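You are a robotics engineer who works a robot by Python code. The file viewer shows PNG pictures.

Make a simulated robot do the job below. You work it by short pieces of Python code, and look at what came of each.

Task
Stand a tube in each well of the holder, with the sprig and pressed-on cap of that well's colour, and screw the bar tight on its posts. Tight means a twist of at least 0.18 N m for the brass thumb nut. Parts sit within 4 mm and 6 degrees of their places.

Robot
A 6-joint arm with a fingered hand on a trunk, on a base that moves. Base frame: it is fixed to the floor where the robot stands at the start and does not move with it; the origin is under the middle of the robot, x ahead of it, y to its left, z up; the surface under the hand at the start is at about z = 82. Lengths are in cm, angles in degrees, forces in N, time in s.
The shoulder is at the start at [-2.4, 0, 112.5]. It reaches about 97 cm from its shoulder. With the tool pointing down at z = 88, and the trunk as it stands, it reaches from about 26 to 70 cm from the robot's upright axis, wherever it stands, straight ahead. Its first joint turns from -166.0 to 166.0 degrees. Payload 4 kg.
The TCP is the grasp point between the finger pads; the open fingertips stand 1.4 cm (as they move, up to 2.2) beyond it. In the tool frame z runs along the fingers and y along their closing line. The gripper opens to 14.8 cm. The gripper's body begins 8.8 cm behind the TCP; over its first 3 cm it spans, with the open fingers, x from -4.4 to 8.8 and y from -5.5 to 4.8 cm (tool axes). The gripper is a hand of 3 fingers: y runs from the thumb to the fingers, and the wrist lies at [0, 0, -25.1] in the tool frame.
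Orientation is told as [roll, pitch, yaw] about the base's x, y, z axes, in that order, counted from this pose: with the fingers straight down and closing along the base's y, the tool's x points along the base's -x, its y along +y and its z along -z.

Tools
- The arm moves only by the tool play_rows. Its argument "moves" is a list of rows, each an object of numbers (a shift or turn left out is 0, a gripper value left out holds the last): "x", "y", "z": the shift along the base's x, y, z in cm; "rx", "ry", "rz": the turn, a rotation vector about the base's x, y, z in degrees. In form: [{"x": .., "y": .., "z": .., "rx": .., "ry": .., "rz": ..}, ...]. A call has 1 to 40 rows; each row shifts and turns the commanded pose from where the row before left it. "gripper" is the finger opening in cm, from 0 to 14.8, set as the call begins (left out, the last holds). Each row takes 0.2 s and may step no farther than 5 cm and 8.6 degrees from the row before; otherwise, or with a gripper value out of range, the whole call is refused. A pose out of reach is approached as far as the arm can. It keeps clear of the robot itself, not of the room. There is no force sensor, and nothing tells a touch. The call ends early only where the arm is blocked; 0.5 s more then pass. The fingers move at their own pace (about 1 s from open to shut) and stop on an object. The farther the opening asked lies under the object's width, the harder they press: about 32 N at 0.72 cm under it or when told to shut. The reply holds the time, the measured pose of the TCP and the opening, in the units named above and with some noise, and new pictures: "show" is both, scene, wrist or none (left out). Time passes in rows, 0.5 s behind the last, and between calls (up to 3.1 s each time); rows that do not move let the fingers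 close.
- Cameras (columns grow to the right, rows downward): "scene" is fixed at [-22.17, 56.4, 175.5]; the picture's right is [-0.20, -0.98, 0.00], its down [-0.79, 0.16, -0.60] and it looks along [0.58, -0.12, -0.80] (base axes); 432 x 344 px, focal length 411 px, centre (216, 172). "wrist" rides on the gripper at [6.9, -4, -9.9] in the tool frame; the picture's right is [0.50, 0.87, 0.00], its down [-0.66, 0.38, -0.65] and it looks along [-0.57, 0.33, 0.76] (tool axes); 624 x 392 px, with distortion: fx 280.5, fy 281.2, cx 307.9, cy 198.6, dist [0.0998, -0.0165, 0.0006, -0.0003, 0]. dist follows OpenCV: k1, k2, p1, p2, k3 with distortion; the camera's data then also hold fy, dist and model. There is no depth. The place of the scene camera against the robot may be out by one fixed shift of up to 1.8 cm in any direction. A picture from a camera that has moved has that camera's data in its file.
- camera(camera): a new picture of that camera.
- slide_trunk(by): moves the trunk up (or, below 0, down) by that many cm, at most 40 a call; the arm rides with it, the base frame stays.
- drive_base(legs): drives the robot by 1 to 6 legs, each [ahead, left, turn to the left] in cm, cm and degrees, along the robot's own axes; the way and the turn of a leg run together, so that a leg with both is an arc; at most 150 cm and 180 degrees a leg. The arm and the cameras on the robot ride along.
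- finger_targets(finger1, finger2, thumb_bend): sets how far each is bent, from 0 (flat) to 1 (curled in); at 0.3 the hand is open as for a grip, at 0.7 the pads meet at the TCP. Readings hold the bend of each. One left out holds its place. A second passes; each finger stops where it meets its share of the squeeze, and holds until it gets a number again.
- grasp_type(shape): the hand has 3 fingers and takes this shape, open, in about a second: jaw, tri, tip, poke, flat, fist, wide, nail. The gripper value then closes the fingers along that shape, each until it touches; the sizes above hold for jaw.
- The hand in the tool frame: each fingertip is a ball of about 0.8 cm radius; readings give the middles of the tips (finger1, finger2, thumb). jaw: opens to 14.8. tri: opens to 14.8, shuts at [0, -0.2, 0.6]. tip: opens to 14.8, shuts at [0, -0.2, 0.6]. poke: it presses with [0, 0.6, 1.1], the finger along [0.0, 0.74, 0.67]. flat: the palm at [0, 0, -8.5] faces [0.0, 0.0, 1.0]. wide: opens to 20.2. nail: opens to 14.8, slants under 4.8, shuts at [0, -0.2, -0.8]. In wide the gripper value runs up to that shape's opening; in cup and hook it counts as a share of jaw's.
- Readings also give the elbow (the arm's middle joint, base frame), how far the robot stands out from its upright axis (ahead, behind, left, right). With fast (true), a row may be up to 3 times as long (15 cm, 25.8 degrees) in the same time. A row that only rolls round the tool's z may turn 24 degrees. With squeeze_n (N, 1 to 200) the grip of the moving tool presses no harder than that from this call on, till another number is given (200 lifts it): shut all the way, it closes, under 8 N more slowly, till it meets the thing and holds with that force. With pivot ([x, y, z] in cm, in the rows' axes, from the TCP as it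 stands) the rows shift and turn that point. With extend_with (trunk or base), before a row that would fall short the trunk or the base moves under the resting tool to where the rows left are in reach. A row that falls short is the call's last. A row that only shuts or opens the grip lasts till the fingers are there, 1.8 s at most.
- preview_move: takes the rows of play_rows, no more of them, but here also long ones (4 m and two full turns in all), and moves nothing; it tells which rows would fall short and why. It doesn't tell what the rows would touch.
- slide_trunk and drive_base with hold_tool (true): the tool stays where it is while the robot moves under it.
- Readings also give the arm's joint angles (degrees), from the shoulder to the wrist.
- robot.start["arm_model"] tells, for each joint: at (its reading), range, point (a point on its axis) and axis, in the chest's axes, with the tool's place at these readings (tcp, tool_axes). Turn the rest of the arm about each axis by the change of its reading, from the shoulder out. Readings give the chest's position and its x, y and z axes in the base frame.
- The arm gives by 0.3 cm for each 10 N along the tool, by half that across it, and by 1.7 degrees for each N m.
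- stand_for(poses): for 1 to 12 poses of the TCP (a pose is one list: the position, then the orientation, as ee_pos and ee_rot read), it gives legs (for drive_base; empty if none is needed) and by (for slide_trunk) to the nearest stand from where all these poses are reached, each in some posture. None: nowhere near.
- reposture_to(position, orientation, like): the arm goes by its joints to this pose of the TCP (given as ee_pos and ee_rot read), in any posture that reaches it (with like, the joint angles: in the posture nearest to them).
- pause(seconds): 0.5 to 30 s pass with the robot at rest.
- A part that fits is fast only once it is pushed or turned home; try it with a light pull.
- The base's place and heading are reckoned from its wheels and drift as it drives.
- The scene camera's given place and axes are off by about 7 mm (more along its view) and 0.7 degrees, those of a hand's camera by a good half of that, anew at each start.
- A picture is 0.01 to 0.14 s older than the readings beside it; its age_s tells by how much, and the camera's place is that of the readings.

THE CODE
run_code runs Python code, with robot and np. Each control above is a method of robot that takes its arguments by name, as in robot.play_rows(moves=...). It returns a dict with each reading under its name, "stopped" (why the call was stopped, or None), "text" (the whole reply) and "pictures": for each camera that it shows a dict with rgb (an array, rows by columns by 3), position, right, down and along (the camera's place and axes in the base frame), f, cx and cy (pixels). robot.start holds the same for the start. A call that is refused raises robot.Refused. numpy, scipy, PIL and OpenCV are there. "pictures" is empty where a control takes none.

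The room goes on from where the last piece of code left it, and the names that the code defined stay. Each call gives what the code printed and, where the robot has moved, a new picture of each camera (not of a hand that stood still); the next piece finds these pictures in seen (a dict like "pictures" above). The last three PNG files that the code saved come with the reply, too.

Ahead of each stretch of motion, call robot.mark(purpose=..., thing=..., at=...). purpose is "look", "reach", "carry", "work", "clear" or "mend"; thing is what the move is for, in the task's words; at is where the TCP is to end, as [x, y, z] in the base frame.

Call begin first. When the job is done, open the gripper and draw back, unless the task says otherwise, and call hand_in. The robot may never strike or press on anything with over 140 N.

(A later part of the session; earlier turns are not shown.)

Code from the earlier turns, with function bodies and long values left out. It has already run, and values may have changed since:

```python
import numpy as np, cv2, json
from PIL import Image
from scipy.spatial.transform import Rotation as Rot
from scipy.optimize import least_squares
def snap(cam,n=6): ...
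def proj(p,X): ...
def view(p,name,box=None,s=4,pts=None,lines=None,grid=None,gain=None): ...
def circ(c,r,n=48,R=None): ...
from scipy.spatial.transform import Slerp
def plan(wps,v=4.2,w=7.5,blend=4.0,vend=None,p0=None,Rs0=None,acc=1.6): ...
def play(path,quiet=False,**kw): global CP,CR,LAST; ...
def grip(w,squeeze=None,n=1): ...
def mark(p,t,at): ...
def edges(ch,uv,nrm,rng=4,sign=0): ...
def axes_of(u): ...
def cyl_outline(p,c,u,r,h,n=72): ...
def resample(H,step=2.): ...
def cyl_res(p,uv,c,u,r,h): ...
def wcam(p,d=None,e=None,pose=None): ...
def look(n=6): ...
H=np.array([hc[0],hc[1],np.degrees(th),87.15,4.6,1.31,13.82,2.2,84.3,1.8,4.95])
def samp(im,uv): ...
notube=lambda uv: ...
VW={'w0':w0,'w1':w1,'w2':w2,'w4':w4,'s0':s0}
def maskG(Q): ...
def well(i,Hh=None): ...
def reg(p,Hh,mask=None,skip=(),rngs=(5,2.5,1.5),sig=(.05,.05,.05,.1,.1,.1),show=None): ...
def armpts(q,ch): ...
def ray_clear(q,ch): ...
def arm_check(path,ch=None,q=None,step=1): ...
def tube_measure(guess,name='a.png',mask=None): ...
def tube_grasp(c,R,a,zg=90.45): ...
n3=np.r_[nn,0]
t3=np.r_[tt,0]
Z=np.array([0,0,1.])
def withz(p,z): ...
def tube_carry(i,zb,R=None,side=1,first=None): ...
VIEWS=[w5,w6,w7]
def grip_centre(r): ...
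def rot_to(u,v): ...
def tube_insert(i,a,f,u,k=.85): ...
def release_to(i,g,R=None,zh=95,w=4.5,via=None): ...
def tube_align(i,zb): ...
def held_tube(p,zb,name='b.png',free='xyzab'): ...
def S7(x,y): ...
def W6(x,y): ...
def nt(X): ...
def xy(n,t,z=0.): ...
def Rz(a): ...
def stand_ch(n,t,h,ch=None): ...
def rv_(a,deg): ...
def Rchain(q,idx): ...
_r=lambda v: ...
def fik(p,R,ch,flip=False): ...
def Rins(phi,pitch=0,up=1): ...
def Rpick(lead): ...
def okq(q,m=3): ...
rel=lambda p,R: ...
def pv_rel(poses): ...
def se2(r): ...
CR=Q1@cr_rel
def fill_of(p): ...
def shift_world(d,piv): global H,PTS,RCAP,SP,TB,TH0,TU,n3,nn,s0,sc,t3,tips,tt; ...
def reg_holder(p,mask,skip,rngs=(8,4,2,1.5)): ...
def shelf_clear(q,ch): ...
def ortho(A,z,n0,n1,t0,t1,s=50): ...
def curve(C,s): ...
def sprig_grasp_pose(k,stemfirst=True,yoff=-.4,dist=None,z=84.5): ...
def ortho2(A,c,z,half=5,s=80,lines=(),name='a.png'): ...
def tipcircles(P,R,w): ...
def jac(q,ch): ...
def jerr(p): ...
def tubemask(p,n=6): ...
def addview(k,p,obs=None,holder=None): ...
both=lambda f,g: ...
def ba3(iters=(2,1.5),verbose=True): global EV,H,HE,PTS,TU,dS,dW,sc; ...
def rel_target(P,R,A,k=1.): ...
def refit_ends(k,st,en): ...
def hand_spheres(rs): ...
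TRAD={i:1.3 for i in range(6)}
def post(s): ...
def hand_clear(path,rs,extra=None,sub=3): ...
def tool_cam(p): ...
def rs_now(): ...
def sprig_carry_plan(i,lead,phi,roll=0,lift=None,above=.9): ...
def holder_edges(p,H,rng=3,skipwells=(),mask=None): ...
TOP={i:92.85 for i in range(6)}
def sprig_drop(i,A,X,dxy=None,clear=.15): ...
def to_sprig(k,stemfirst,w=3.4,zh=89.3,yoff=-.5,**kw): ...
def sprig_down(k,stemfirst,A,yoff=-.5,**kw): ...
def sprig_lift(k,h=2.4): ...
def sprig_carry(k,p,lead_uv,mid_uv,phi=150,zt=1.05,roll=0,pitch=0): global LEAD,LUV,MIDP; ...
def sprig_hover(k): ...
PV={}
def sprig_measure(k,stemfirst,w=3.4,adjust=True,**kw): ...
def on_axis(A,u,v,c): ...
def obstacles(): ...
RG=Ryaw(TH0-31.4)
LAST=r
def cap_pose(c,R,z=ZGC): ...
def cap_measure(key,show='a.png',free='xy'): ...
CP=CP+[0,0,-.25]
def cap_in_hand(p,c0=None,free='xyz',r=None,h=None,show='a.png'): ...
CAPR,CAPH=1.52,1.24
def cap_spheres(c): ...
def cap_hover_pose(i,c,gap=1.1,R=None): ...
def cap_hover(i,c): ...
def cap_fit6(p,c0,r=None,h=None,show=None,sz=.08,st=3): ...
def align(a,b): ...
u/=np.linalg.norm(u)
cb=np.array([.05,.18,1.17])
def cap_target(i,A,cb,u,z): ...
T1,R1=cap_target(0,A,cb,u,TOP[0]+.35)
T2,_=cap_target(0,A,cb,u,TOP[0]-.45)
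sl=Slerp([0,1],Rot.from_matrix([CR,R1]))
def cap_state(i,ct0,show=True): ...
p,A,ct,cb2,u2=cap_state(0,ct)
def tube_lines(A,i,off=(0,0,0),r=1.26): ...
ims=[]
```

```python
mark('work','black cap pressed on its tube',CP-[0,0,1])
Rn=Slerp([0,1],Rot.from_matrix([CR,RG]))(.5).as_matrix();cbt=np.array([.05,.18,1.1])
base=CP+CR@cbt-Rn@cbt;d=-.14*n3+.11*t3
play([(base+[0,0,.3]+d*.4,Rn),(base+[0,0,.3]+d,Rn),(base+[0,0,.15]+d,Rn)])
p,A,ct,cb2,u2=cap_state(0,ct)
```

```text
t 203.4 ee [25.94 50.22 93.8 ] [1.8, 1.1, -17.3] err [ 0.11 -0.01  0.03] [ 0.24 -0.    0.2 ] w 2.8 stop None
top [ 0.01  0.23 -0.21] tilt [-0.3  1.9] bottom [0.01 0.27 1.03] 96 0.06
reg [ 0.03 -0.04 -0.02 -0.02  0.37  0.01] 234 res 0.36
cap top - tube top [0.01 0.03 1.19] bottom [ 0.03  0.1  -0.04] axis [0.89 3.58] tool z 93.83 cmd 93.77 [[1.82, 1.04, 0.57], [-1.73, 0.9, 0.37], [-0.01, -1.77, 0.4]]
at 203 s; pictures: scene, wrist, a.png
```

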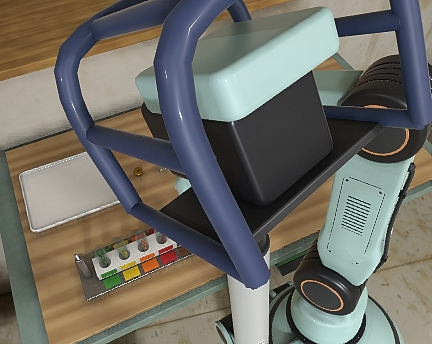

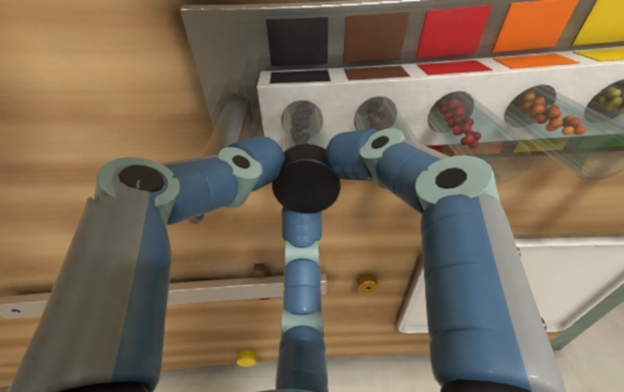

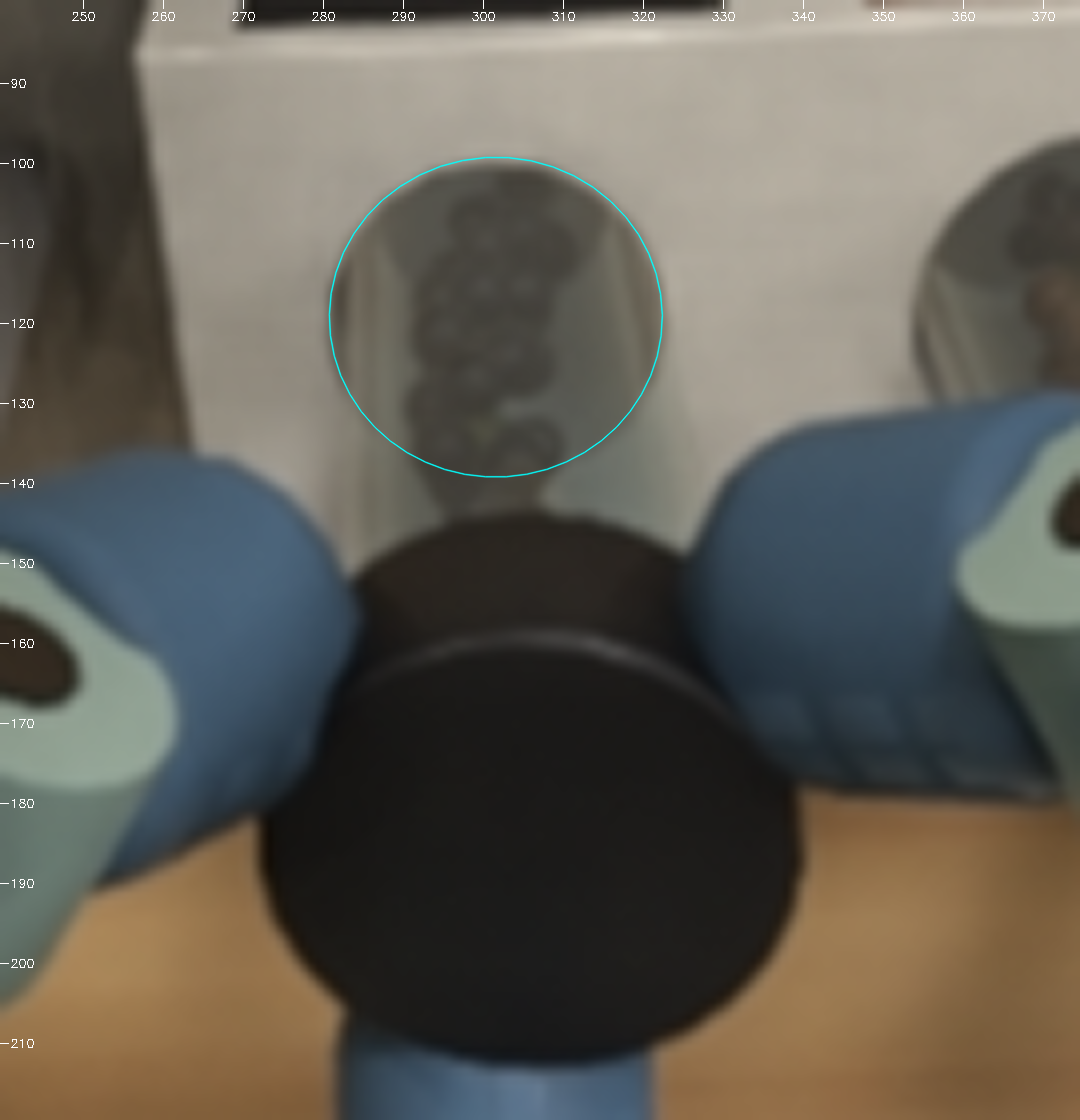

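```python
Rn=RG;base=CP+CR@cbt-Rn@cbt
play([(base-[0,0,.05],Rn),(base-[0,0,.25],Rn),(base-[0,0,.45],Rn)])
p,A,ct,cb2,u2=cap_state(0,ct)
```

```text
t 204.3 ee [25.91 50.24 93.77] [0.5, 0.1, -17.2] err [ 0.09 -0.02  0.45] [ 0.51 -0.05  0.31] w 2.8 stop None
top [ 0.01  0.2  -0.28] tilt [0.2 4.7] bottom [0.01 0.3  0.95] 98 0.07
reg [ 0.02 -0.04 -0.04 -0.02  0.29 -0.02] 227 res 0.35
cap top - tube top [-0.05  0.06  1.16] bottom [-0.    0.16 -0.07] axis [2.11 4.57] tool z 93.73 cmd 93.32 [[1.87, 0.99, 0.35], [-1.73, 0.9, 0.37], [-0.01, -1.77, 0.4]]
at 204 s; pictures: scene, wrist, a.png
```

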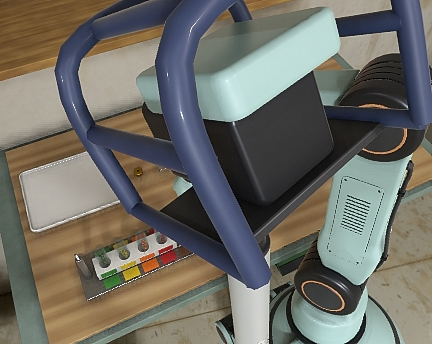

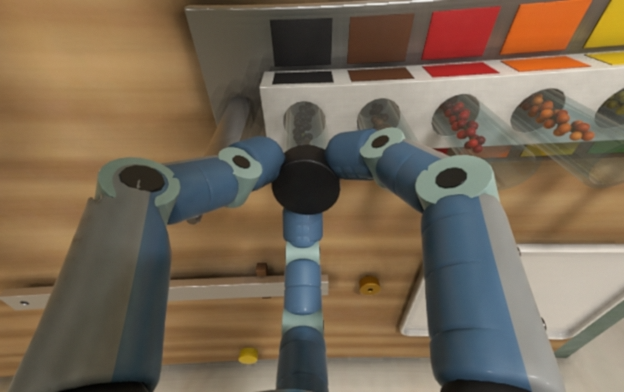

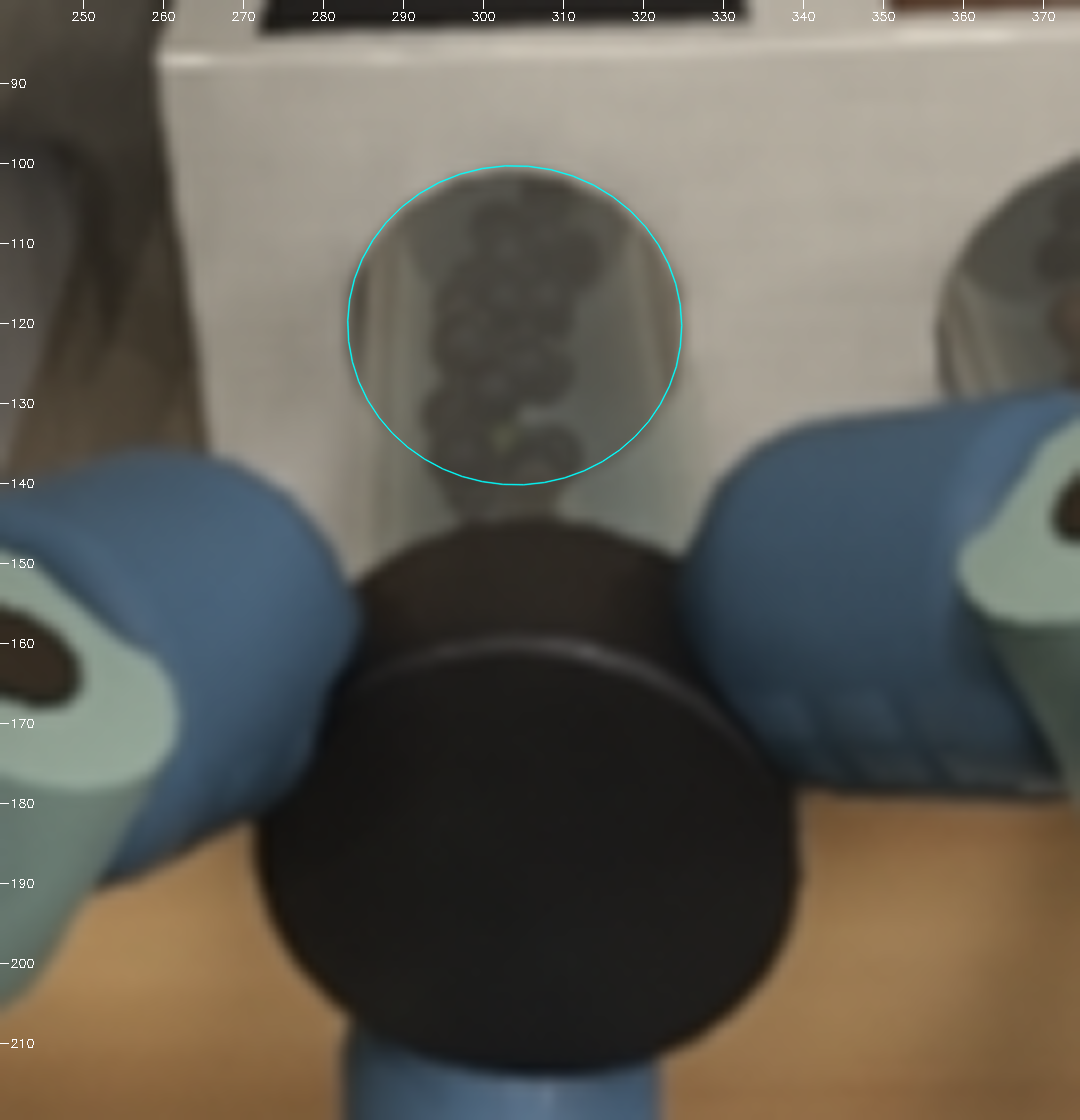

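```python
PV['ks3']=p
ims=[]
for k,key in(('low','ycap'),('low','kcap'),('over','ycap'),('ks3','ycap'),('low','nut1'),('kl','nut1'),('kh','kcap'),('ks3','nut1')):
    a=wcam(PV[k]);u=proj(a,PTS[key]-[0,0,.6])[0];d=PTS[key]-a['position'];print(k,key,np.degrees(np.arccos(-d[2]/np.linalg.norm(d))).round(0),np.linalg.norm(d).round(1))
    rr=1.5 if 'cap' in key else 1.2
    im=view(a,None,(u[0]-24,u[1]-22,u[0]+24,u[1]+22),6,gain=1,pts=proj(a,[withz(PTS[key]-d/np.linalg.norm(d[:2])*rr,z) for z in(83.12,)]))
    ims.append(np.pad(im,((0,270),(0,290),(0,0)))[:264,:288])
Image.fromarray(np.vstack([np.hstack(ims[:4]),np.hstack(ims[4:])])).save('a.png')
s_=snap('scene',12);view(s_,'b.png',(335,145,395,205),14)
print(list(VW.keys()),list(VIEWS.keys()) if 'VIEWS' in globals() and hasattr(VIEWS,'keys') else len(VIEWS))
```

```text
low ycap 71.0 41.7
low kcap 58.0 26.1
over ycap 59.0 45.9
ks3 ycap 70.0 56.2
low nut1 51.0 21.7
kl nut1 62.0 27.7
kh kcap 65.0 31.0
ks3 nut1 59.0 37.3
['w0', 'w1', 'w2', 'w4', 's0', 'wv0', 'wv1', 'wv3', 'wv4', 'wv5', 'wv6', 'wv7', 'wv8', 'wB', 'wyh', 'wyf', 'wgh', 'wt6', 'wt6g', 'wred', 'wrh'] 13
at 204 s; pictures: a.png, b.png
```

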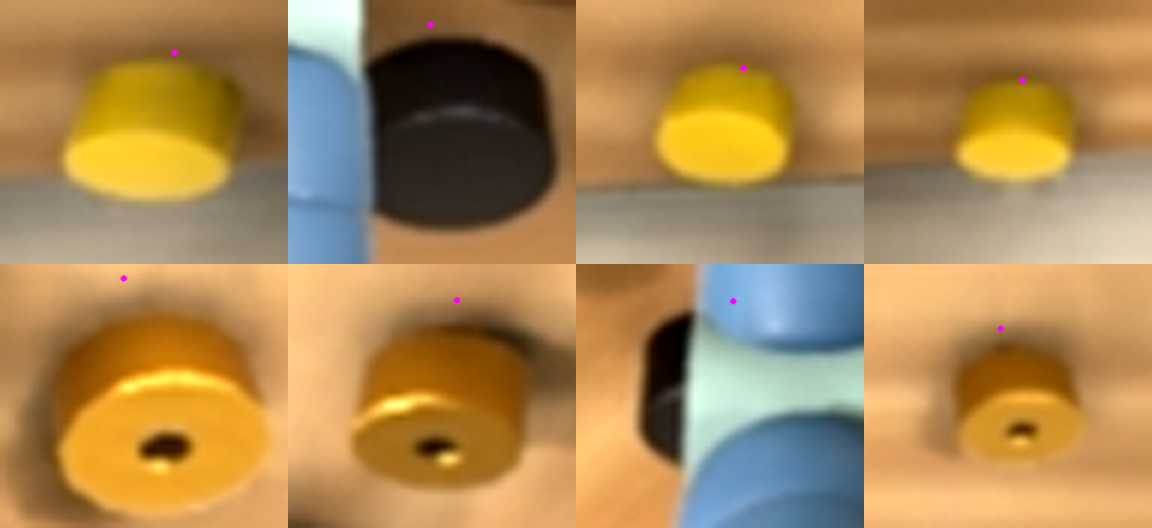

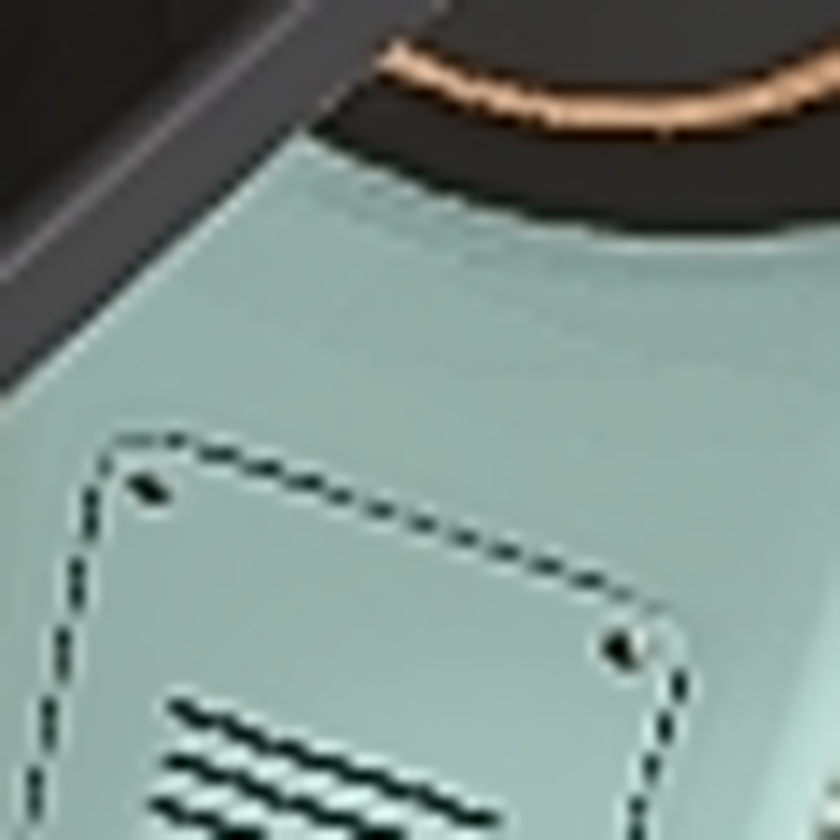

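```python
def cap_fit7(p,c0,r=1.52,h=1.24,show=None,sz=.1,st=6,free_rh=False,fing=True,usetop=False,verbose=True):
    At=tool_cam(p);ch=p['rgb'].astype(float);x=np.r_[c0,0,0,r,h]
    ax=lambda x:np.array([np.radians(x[3]),np.radians(x[4]),1])/np.sqrt(1+np.radians(x[3])**2+np.radians(x[4])**2)
    for rng in(4,2,1.5):
        Q,N=resample(cyl_outline(At,x[:3],ax(x),x[5],x[6]),1.0);E,s_=edges(ch,Q,N,rng)
        fm=np.ones(len(E),bool)
        for f in p['read']['fingertips'][::2]:
            u=proj(At,np.array(f))[0];fm&=np.linalg.norm(E-u,axis=1)>23
        u=proj(At,np.array(p['read']['fingertips'][1]))[0]
        if not fing:fm&=~((np.abs(E[:,0]-u[0])<22)&(E[:,1]>u[1]-22))
        E=E[fm&(s_>4)]
        s=least_squares(lambda y:np.r_[cyl_res(At,E,y[:3],ax(y),y[5],y[6])/.25/2,(y[2]-c0[2])/sz,y[3:5]/st,(y[5:]-[r,h])/(.1 if free_rh else .001)],x,loss='cauchy',x_scale=.1);x=s.x
    if verbose:print('top',np.round(x[:3],2),'tilt',np.round(x[3:5],1),'rh',np.round(x[5:],3),'bottom',np.round(x[:3]+ax(x)*x[6],2),len(E),np.median(np.abs(cyl_res(At,E,x[:3],ax(x),x[5],x[6]))).round(2))
    Rr=axes_of(ax(x));u=proj(At,x[:3])[0];im=view(At,show,(u[0]-45,u[1]-52,u[0]+45,u[1]+38),6,pts=E,lines=[proj(At,circ(x[:3],x[5],R=Rr))])
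    return x[:3],x[:3]+ax(x)*x[6],ax(x),im[:534,:534]
ims=[]
for k,c0 in(('kc',[0.1,.2,1.55]),('kc0',[0.1,.1,0.0]),('kc1',[.13,.14,0]),('ks3',[0,.2,-.25])):
    ims.append(cap_fit7(PV[k],np.array(c0),free_rh=True,sz=.03,fing=k=='ks3')[3]);print(k,np.degrees(wcam(PV[k])['tR'].T@-Z)[:2])
Image.fromarray(np.vstack([np.hstack(ims[:2]),np.hstack(ims[2:])])).save('a.png')
```

```text
top [0.29 0.2  1.55] tilt [-2.5  0.4] rh [1.49 1.13] bottom [0.24 0.21 2.68] 175 0.12
kc [-0.43  0.08]
top [0.31 0.02 0.  ] tilt [-5.   0.1] rh [1.5  1.09] bottom [0.21 0.02 1.09] 165 0.14
kc0 [-0.34  0.15]
top [ 0.07  0.19 -0.  ] tilt [ 0.1 -2.4] rh [1.54 1.22] bottom [0.07 0.14 1.21] 96 0.09
kc1 [-0.34  0.16]
top [-0.03  0.22 -0.25] tilt [0.1 4.7] rh [1.52 1.28] bottom [-0.02  0.33  1.03] 143 0.07
ks3 [-0.08 -0.42]
at 204 s; pictures: a.png
```

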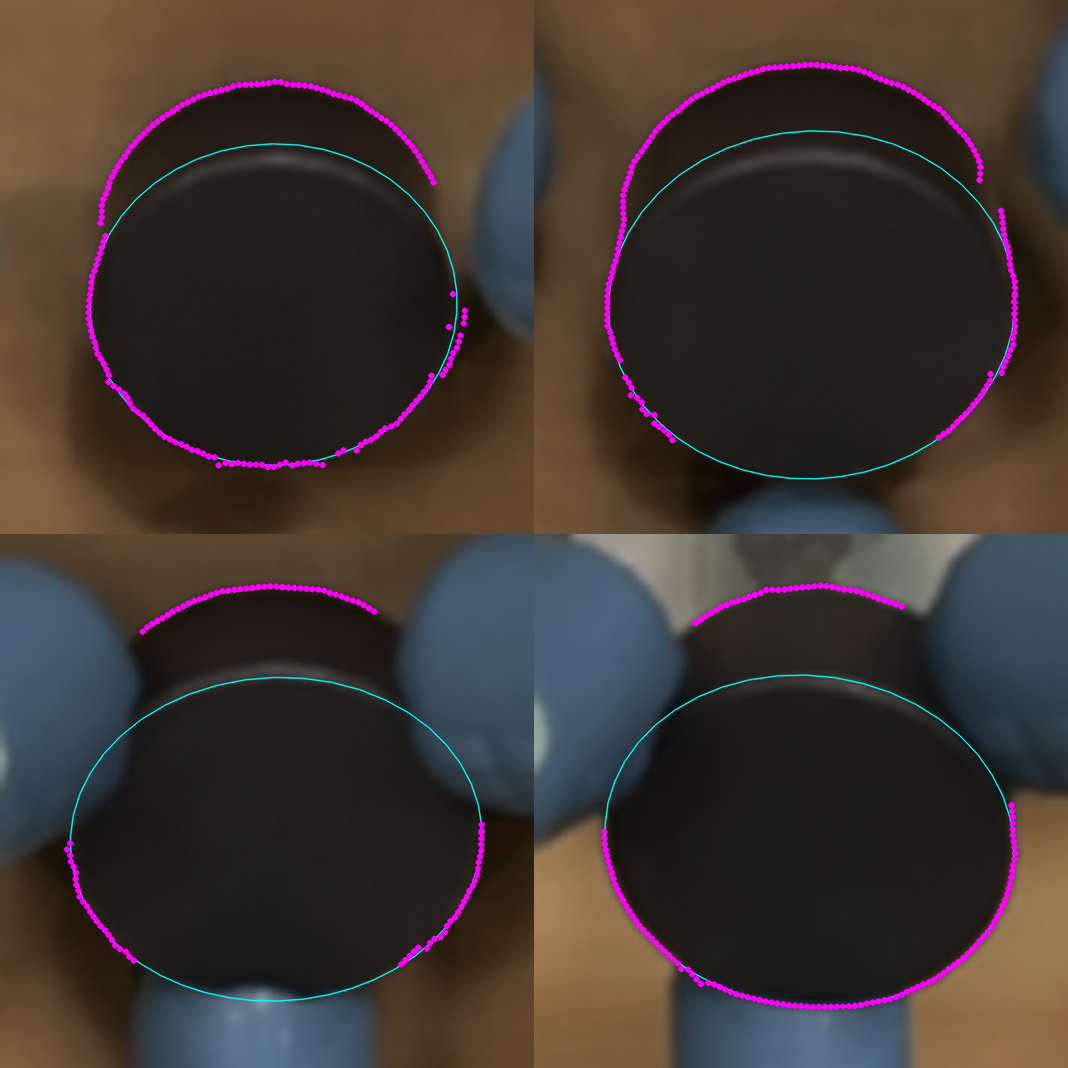

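```python
mark('mend','black cap onto its tube',CP+[0,0,1])
ct,cb,u,_=cap_fit7(p,np.array([0,.2,-.25]),h=1.22)
T,Rn=cap_target(0,A,cb,u,TOP[0]+.3);T[2]=A['tP'][2]+.45;T-=.08*t3*0
print(T-CP,Rot.from_matrix(Rn@CR.T).as_rotvec(degrees=True));sl=Slerp([0,1],Rot.from_matrix([CR,Rn]))
play([(CP+[0,0,.55],CR),(withz((CP+T)/2,T[2]),sl(.6).as_matrix()),(T,Rn)])
def cap_state(i,ct0,show=True,sz=.12):
    p=look(8);ct,cb,u,im=cap_fit7(p,ct0,h=1.22,sz=sz);A=reg(p,H,notube,(),sig=(.1,.1,.1,.15,.15,.15));top=withz(well(i),TOP[i])
    print('cap top - tube top',nt(A['tP']+A['tR']@ct)-nt(top),'bottom',nt(A['tP']+A['tR']@cb)-nt(top),'axis',np.degrees(nt(A['tR']@u)[:2]),'tool z',A['tP'][2].round(2),'cmd',CP[2].round(2))
    if show:
        o=cyl_outline(A,withz(well(i),87.15),[0,0,1],1.26,TOP[i]-87.15)
        view(A,'a.png',(240,80,375,220),8,lines=[np.r_[o,o[:1]]],grid=10,gain=1)
    return p,A,ct,cb,u
p,A,ct,cb,u=cap_state(0,ct)
```

```text
top [ 0.03  0.18 -0.3 ] tilt [-0.7  5.6] rh [1.52 1.22] bottom [0.02 0.3  0.92] 144 0.07
[ 0.08 -0.07  0.86] [-5.56  2.1  -0.  ]
t 205.3 ee [25.91 50.13 94.  ] [-5.9, 0.5, -17.4] err [ 0.01 -0.07 -0.18] [0.09 0.15 0.13] w 2.72 stop None
top [ 0.1   0.27 -0.22] tilt [-1.9  1.2] rh [1.52 1.22] bottom [0.06 0.29 1.  ] 144 0.05
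reg [ 0.05  0.01 -0.01  0.03  0.19 -0.02] 217 res 0.29
cap top - tube top [-0.05  0.11  1.39] bottom [-0.08  0.01  0.18] axis [-1.43 -4.64] tool z 94.05 cmd 94.18
at 205 s; pictures: scene, wrist, a.png
```

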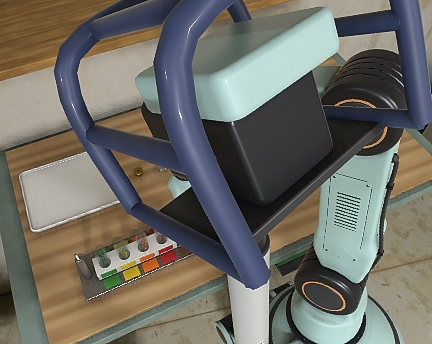

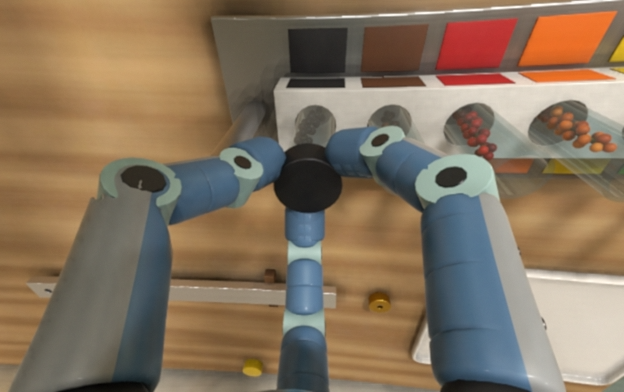

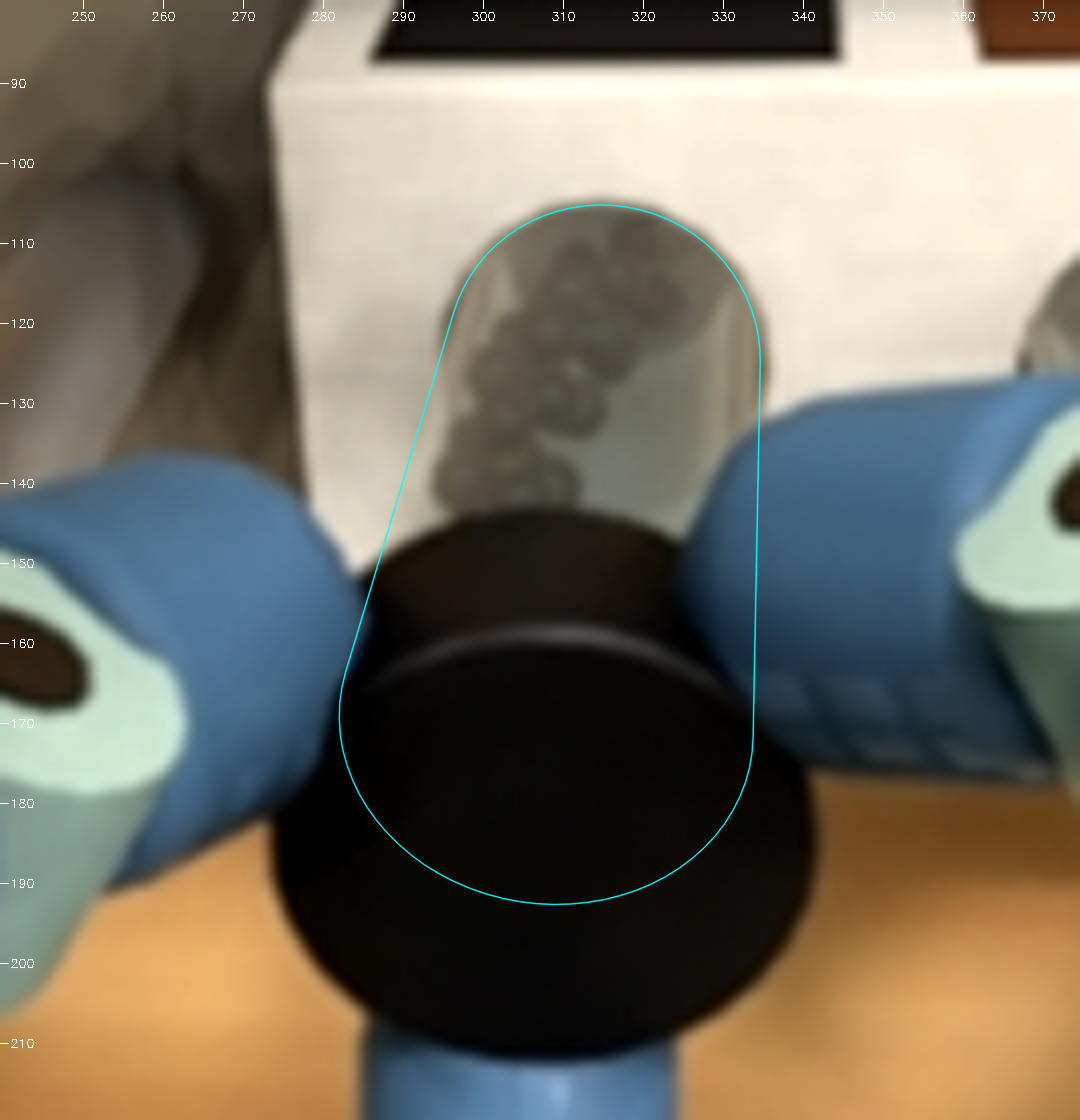

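```python
def cap_target(i,A,cb,u,z,off=(0,0)):
    Q=align(A['tR']@u,-Z);Rn=Q@A['tR'];Pn=withz(well(i),z)+off[0]*n3+off[1]*t3-Rn@cb
    return CP+(Pn-A['tP']),Q@CR
T,Rn=cap_target(0,A,cb,u,TOP[0]+.17,(0,.04));sl=Slerp([0,1],Rot.from_matrix([CR,Rn]))
play([((CP+T)/2,sl(.5).as_matrix()),(T,Rn)])
p,A,ct,cb,u=cap_state(0,ct)
```

```text
t 206.1 ee [25.88 50.05 93.93] [-1.6, 1.3, -17.4] err [-0.09 -0.11 -0.22] [-0.43 -0.1   0.06] w 2.74 stop None
top [ 0.09  0.28 -0.21] tilt [-1.7  0.8] rh [1.52 1.22] bottom [0.06 0.29 1.01] 142 0.05
reg [ 0.13 -0.05  0.06  0.06  0.2  -0.06] 232 res 0.31
cap top - tube top [-0.01 -0.04  1.4 ] bottom [-0.02 -0.05  0.18] axis [-0.36 -0.6 ] tool z 94.04 cmd 94.15
at 206 s; pictures: scene, wrist, a.png
```

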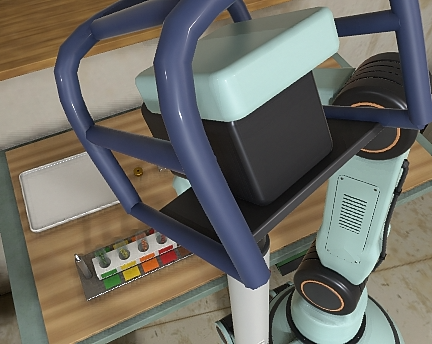

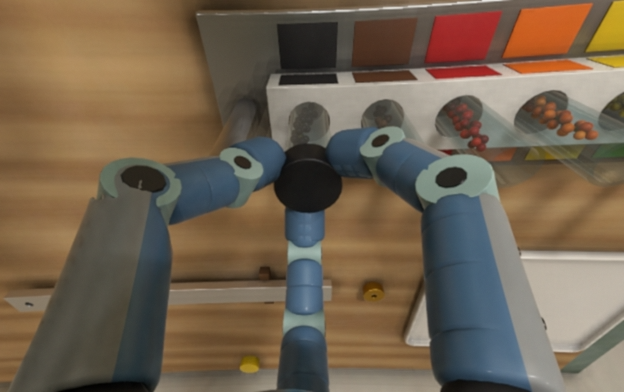

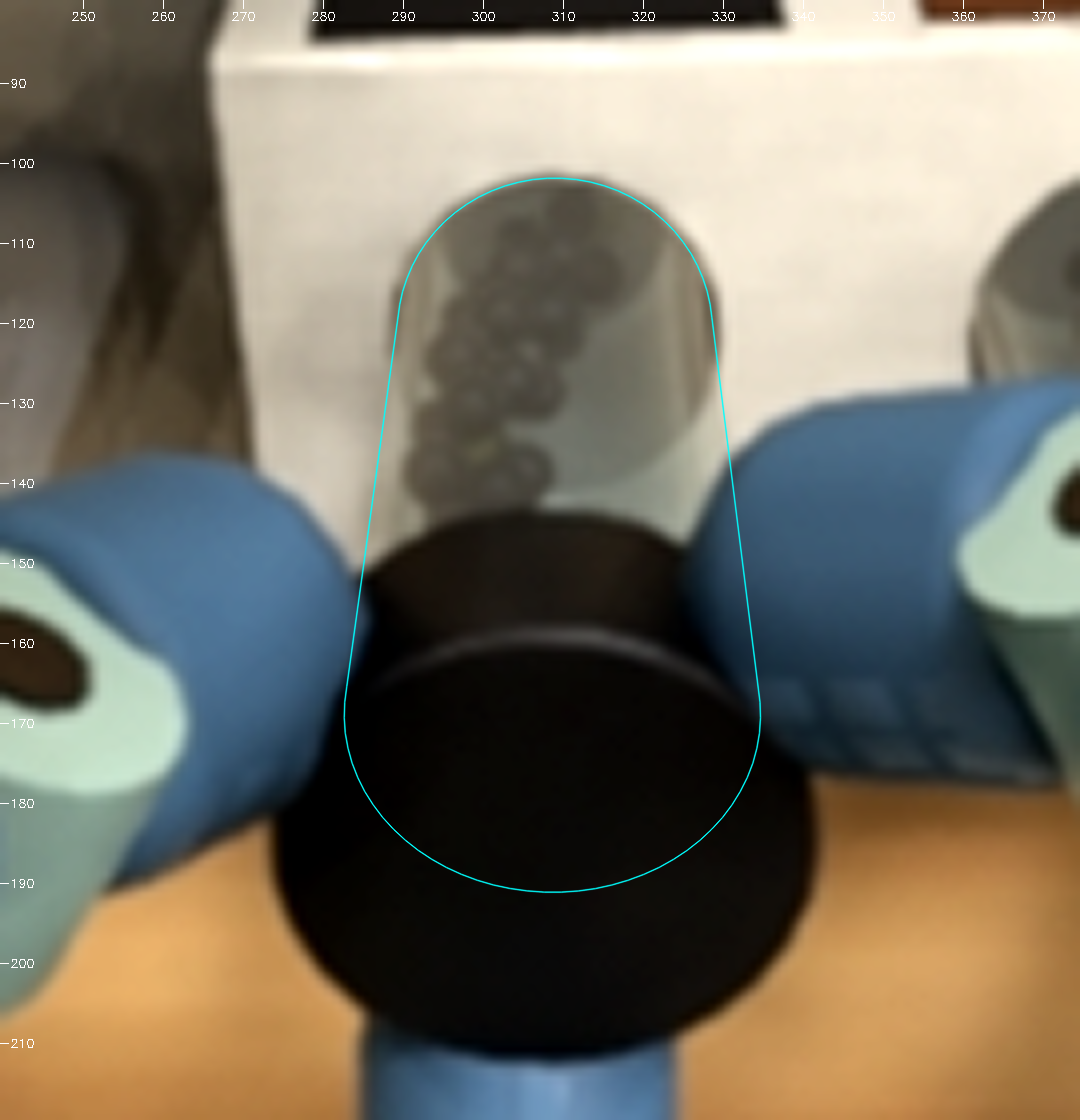

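```python
mark('work','black cap pressed on its tube',CP-[0,0,1.2])
d=.02*n3+.09*t3;c0=CP.copy()
play([(c0+d,CR),(c0+d-[0,0,.2],CR),(c0+d-[0,0,.55],CR)])
p,A,ct,cb,u=cap_state(0,ct)
```

```text
t 207.2 ee [26.06 50.21 93.43] [-1.6, 1.3, -17.3] err [ 0.1  -0.04 -0.17] [-0.43 -0.1   0.16] w 2.73 stop None
top [ 0.08  0.28 -0.22] tilt [-1.7  0.8] rh [1.52 1.22] bottom [0.04 0.3  1.  ] 140 0.05
reg [ 0.06 -0.11 -0.11  0.06  0.26 -0.09] 231 res 0.32
cap top - tube top [0.06 0.06 0.72] bottom [ 0.05  0.04 -0.5 ] axis [-0.38 -0.66] tool z 93.36 cmd 93.6
at 207 s; pictures: scene, wrist, a.png
```

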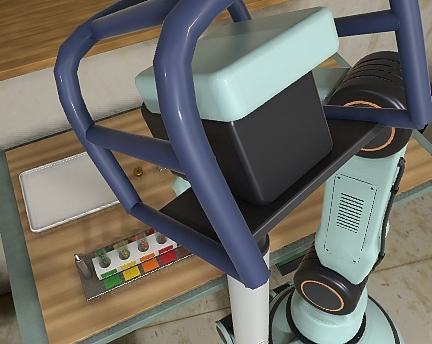

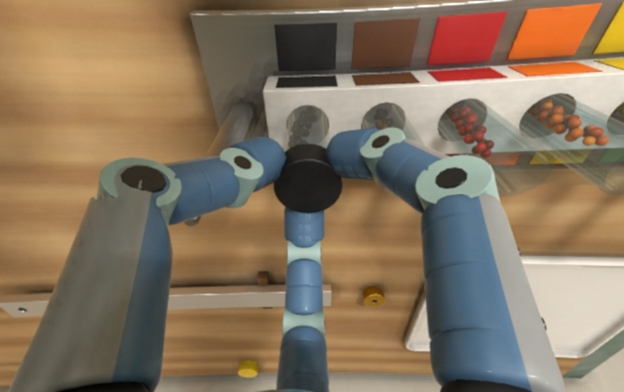

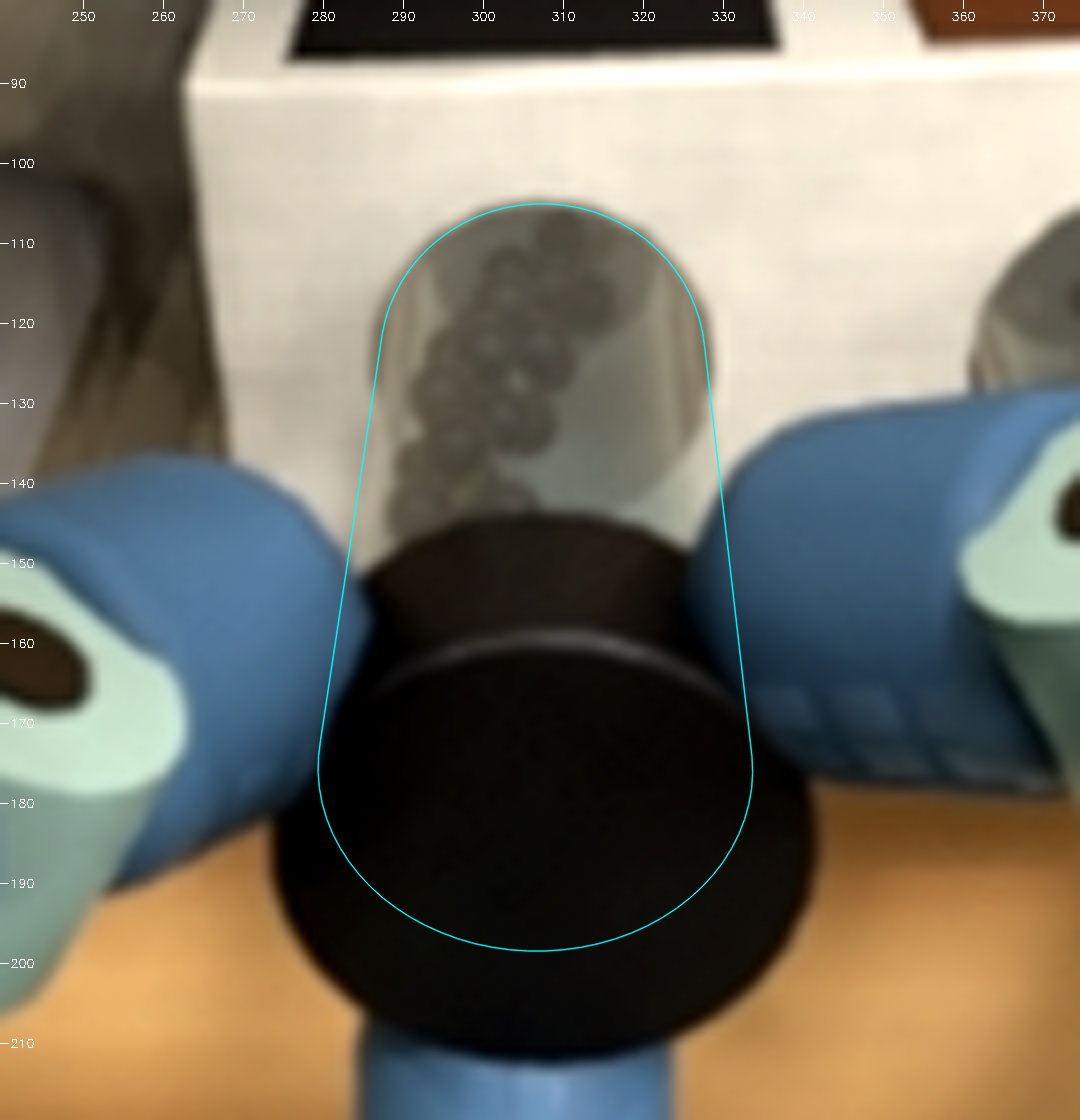

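```python
c0=CP.copy();d=-.03*n3-.02*t3
play([(c0+d-[0,0,z],CR) for z in(.4,.8,1.1,1.25)])
p,A,ct,cb,u=cap_state(0,ct,sz=.3)
```

```text
t 208.3 ee [25.92 50.19 92.91] [-1.0, 1.5, -17.3] err [-0.02 -0.04  0.56] [ 0.2  -0.09  0.15] w 2.84 stop None
top [ 0.07  0.26 -0.41] tilt [-3.4  1.6] rh [1.52 1.22] bottom [0.   0.29 0.81] 142 0.06
reg [ 0.07 -0.12 -0.08  0.03  0.27 -0.07] 214 res 0.31
cap top - tube top [-0.    0.03  0.42] bottom [ 0.03  0.02 -0.8 ] axis [ 1.64 -0.36] tool z 92.86 cmd 92.35
at 208 s; pictures: scene, wrist, a.png
```

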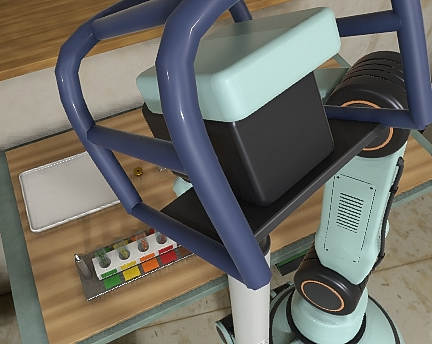

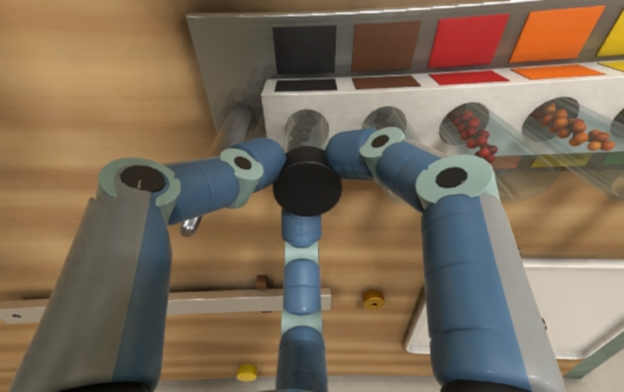

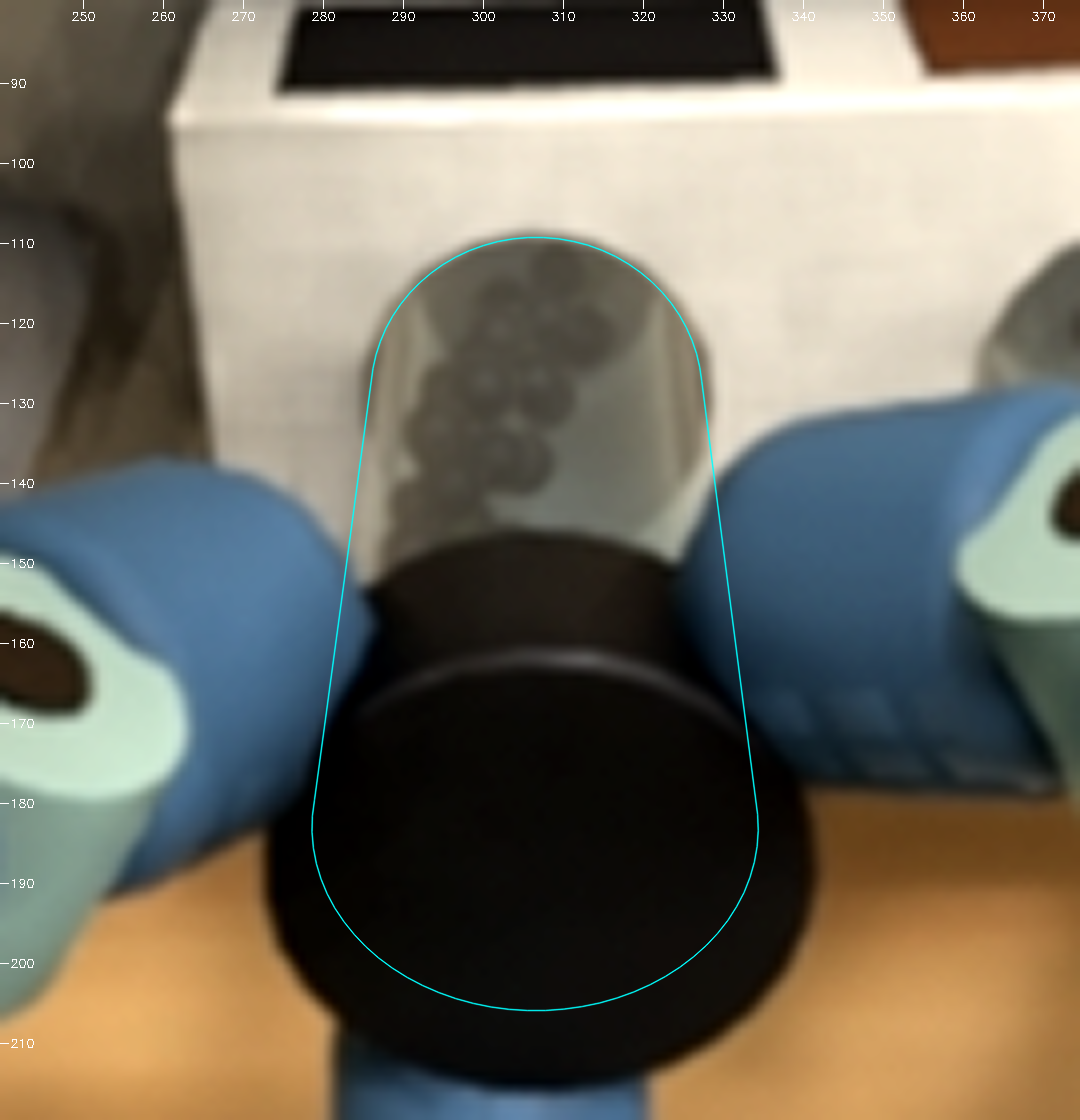

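```python
PV['kp']=p;Ap=A
c0=CP.copy()
play([(c0+[0,0,z],CR) for z in(.6,1.1,1.4)])
p,A,ct,cb,u=cap_state(0,ct,sz=.3)
def sidebyside(As,box=(265,95,350,170),s=7,name='b.png'):Image.fromarray(np.hstack([view(a,None,box,s,grid=10,gain=1) for a in As])).save(name)
sidebyside([Ap,A])
```

```text
t 209.3 ee [25.95 50.16 93.59] [-1.2, 1.7, -17.5] err [ 0.01 -0.07 -0.16] [ 0.07  0.16 -0.05] w 2.84 stop None
top [ 0.07  0.26 -0.32] tilt [-3.2  1.1] rh [1.52 1.22] bottom [-0.    0.28  0.9 ] 139 0.08
reg [ 0.02 -0.04 -0.06  0.01  0.21  0.03] 236 res 0.35
cap top - tube top [-0.02  0.05  1.03] bottom [-0.    0.04 -0.19] axis [ 1.01 -0.78] tool z 93.56 cmd 93.75
at 209 s; pictures: scene, wrist, a.png, b.png
```

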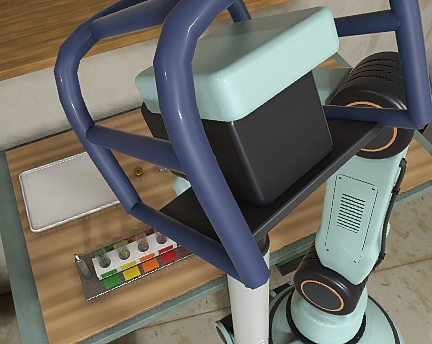

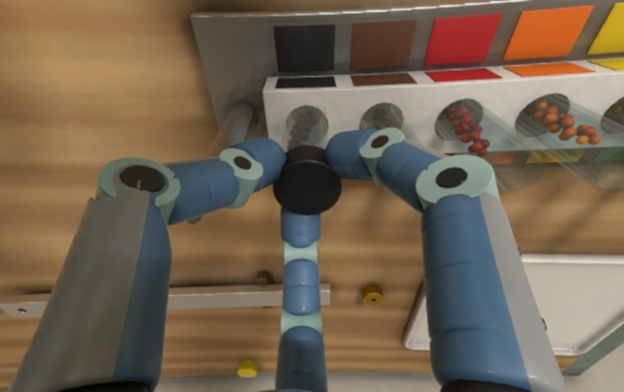

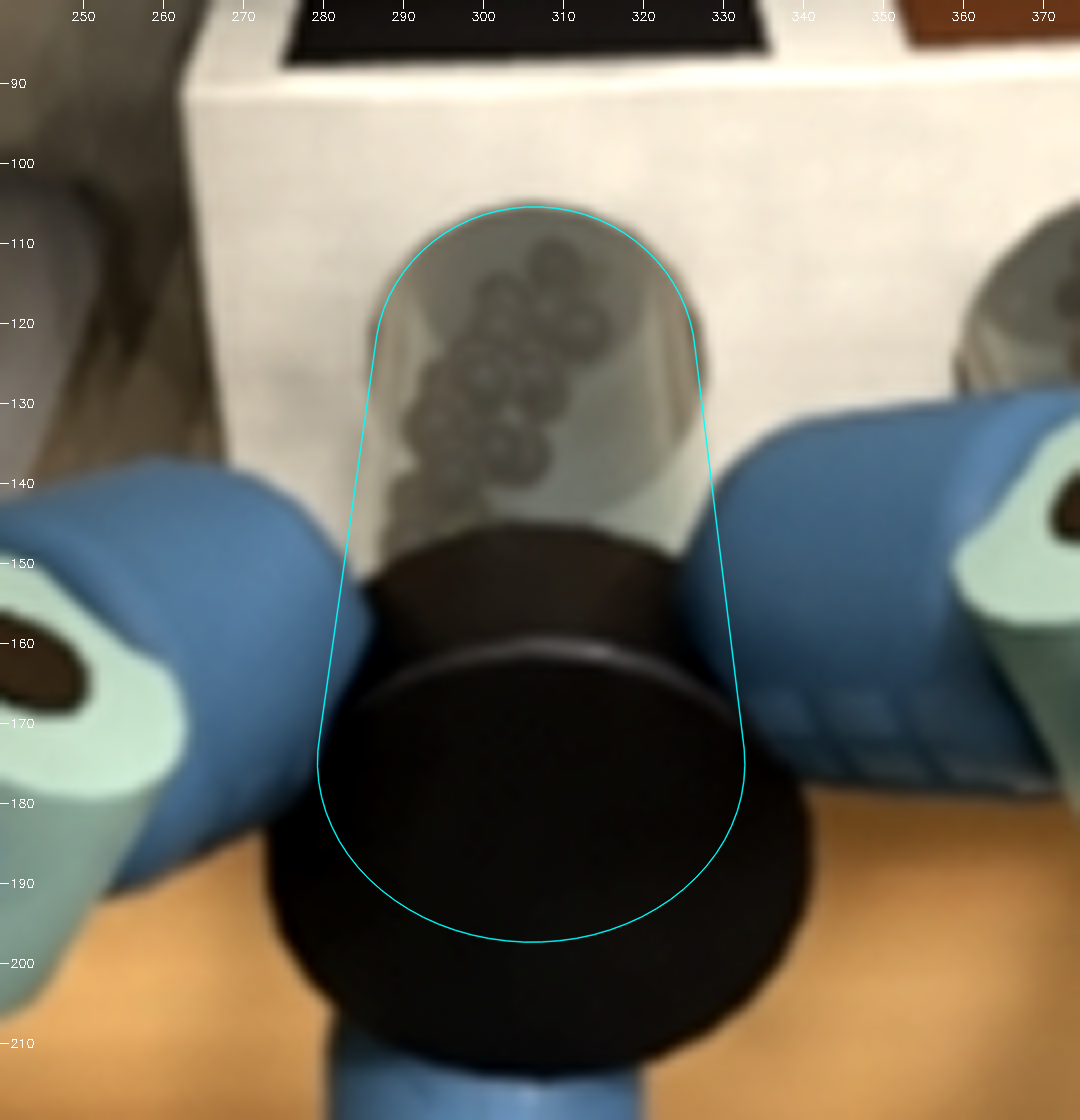

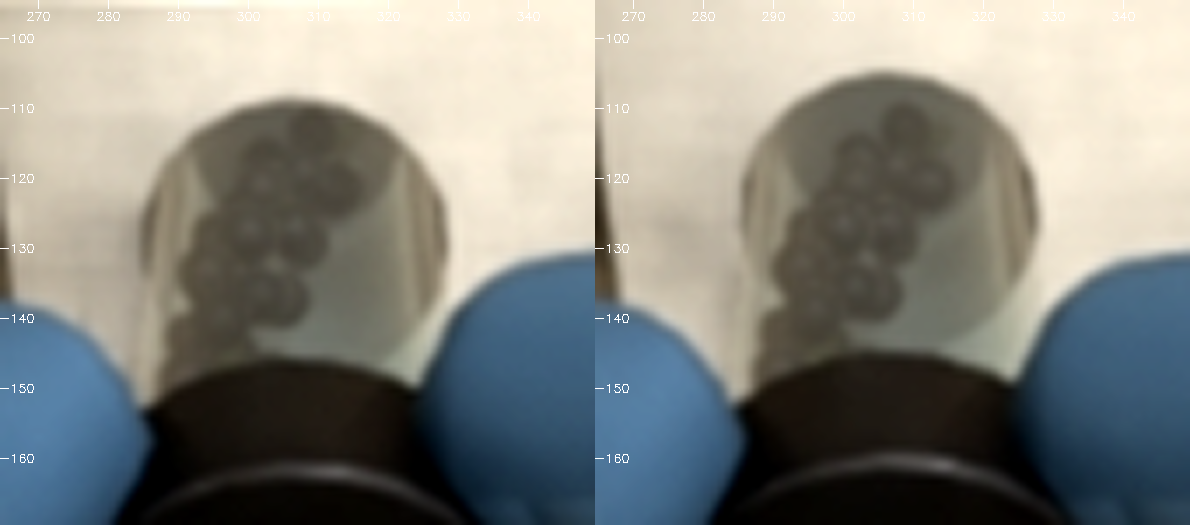

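```python
CAPTOP=93.27
c0=CP.copy();play([(c0-[0,0,z],CR) for z in(.35,.62)])
mark('clear','black cap on its tube',CP+[0,0,3]);grip(3.7)
TOP[0]=CAPTOP;TRAD[0]=1.53
p=look(8);A=reg(p,H,notube,(),sig=(.1,.1,.1,.15,.15,.15));ct,cb,u,im=cap_fit7(p,ct,h=1.22,sz=.3,show='b.png');print(nt(A['tP']+A['tR']@ct)-nt(withz(well(0),0)),np.degrees(nt(A['tR']@u)[:2]))
P=cap_pose(PTS['ycap'],RG,86.9)
for m1,m2 in(((45,41.5,96.3),(57,37,89.5)),((45,41.5,96.3),(55,37,88.5))):
    wps=[(CP+[0,0,3.4],RG),(xy(*m1),RG),(xy(*m2),RG),(withz(P-5*n3+1*t3,87.9),RG),(P,RG)];path=plan(wps,blend=[1.6,4,5,2.5],vend=.8)
    print(len(path),arm_check(path),hand_clear(path,[2.9]*3),[np.round(nt(a),1).tolist() for a,b in path])
```

```text
t 210.0 ee [25.83 50.02 93.04] [-1.4, 1.8, -17.4] err [-0.11 -0.21 -0.09] [-0.09  0.31  0.06] w 2.84 stop None
t 211.3 ee [25.82 50.02 93.05] [-1.4, 1.8, -17.4] err [-0.12 -0.21 -0.08] [-0.09  0.31  0.06] w 3.53 stop None
reg [ 0.04 -0.02 -0.04  0.06  0.19 -0.04] 202 res 0.31
top [ 0.05  0.22 -0.22] tilt [-4.8  2.4] rh [1.52 1.22] bottom [-0.06  0.27  1.  ] 200 0.08
[-0.06 -0.07 93.27] [ 2.92 -0.57]
16 {'ok': False, 'why': 'ik', 'at': array([71.16, 50.06, 86.9 ])} {'black': 0.4, 'brown': 0.65, 'postR': 0.9, 'studR': 0.2, 'low z': 85.45} [[37.2, 42.5, 94.1], [37.7, 42.5, 96.2], [41.2, 42.0, 96.4], [45.1, 41.3, 95.8], [48.6, 40.1, 94.2], [52.0, 38.9, 92.3], [55.5, 37.6, 90.6], [59.2, 36.5, 89.5], [63.2, 35.6, 89.0], [67.2, 34.6, 88.6], [71.1, 33.7, 88.3], [74.6, 32.9, 88.0], [77.4, 32.3, 87.6], [79.3, 31.9, 87.2], [80.6, 31.6, 87.0], [81.1, 31.5, 86.9]]
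16 {'ok': False, 'why': 'ik', 'at': array([71.16, 50.06, 86.9 ])} {'black': 0.41, 'brown': 0.66, 'postR': 0.91, 'studR': 0.19, 'low z': 85.45} [[37.2, 42.5, 94.1], [37.7, 42.5, 96.2], [41.4, 42.0, 96.4], [45.2, 41.2, 95.6], [48.5, 39.9, 93.6], [51.6, 38.5, 91.2], [54.9, 37.3, 89.3], [58.7, 36.2, 88.4], [62.7, 35.4, 88.3], [66.8, 34.5, 88.2], [70.9, 33.6, 88.0], [74.5, 32.9, 87.9], [77.3, 32.3, 87.6], [79.3, 31.9, 87.3], [80.6, 31.6, 87.0], [81.1, 31.5, 86.9]]
at 211 s; pictures: scene, wrist, b.png
```

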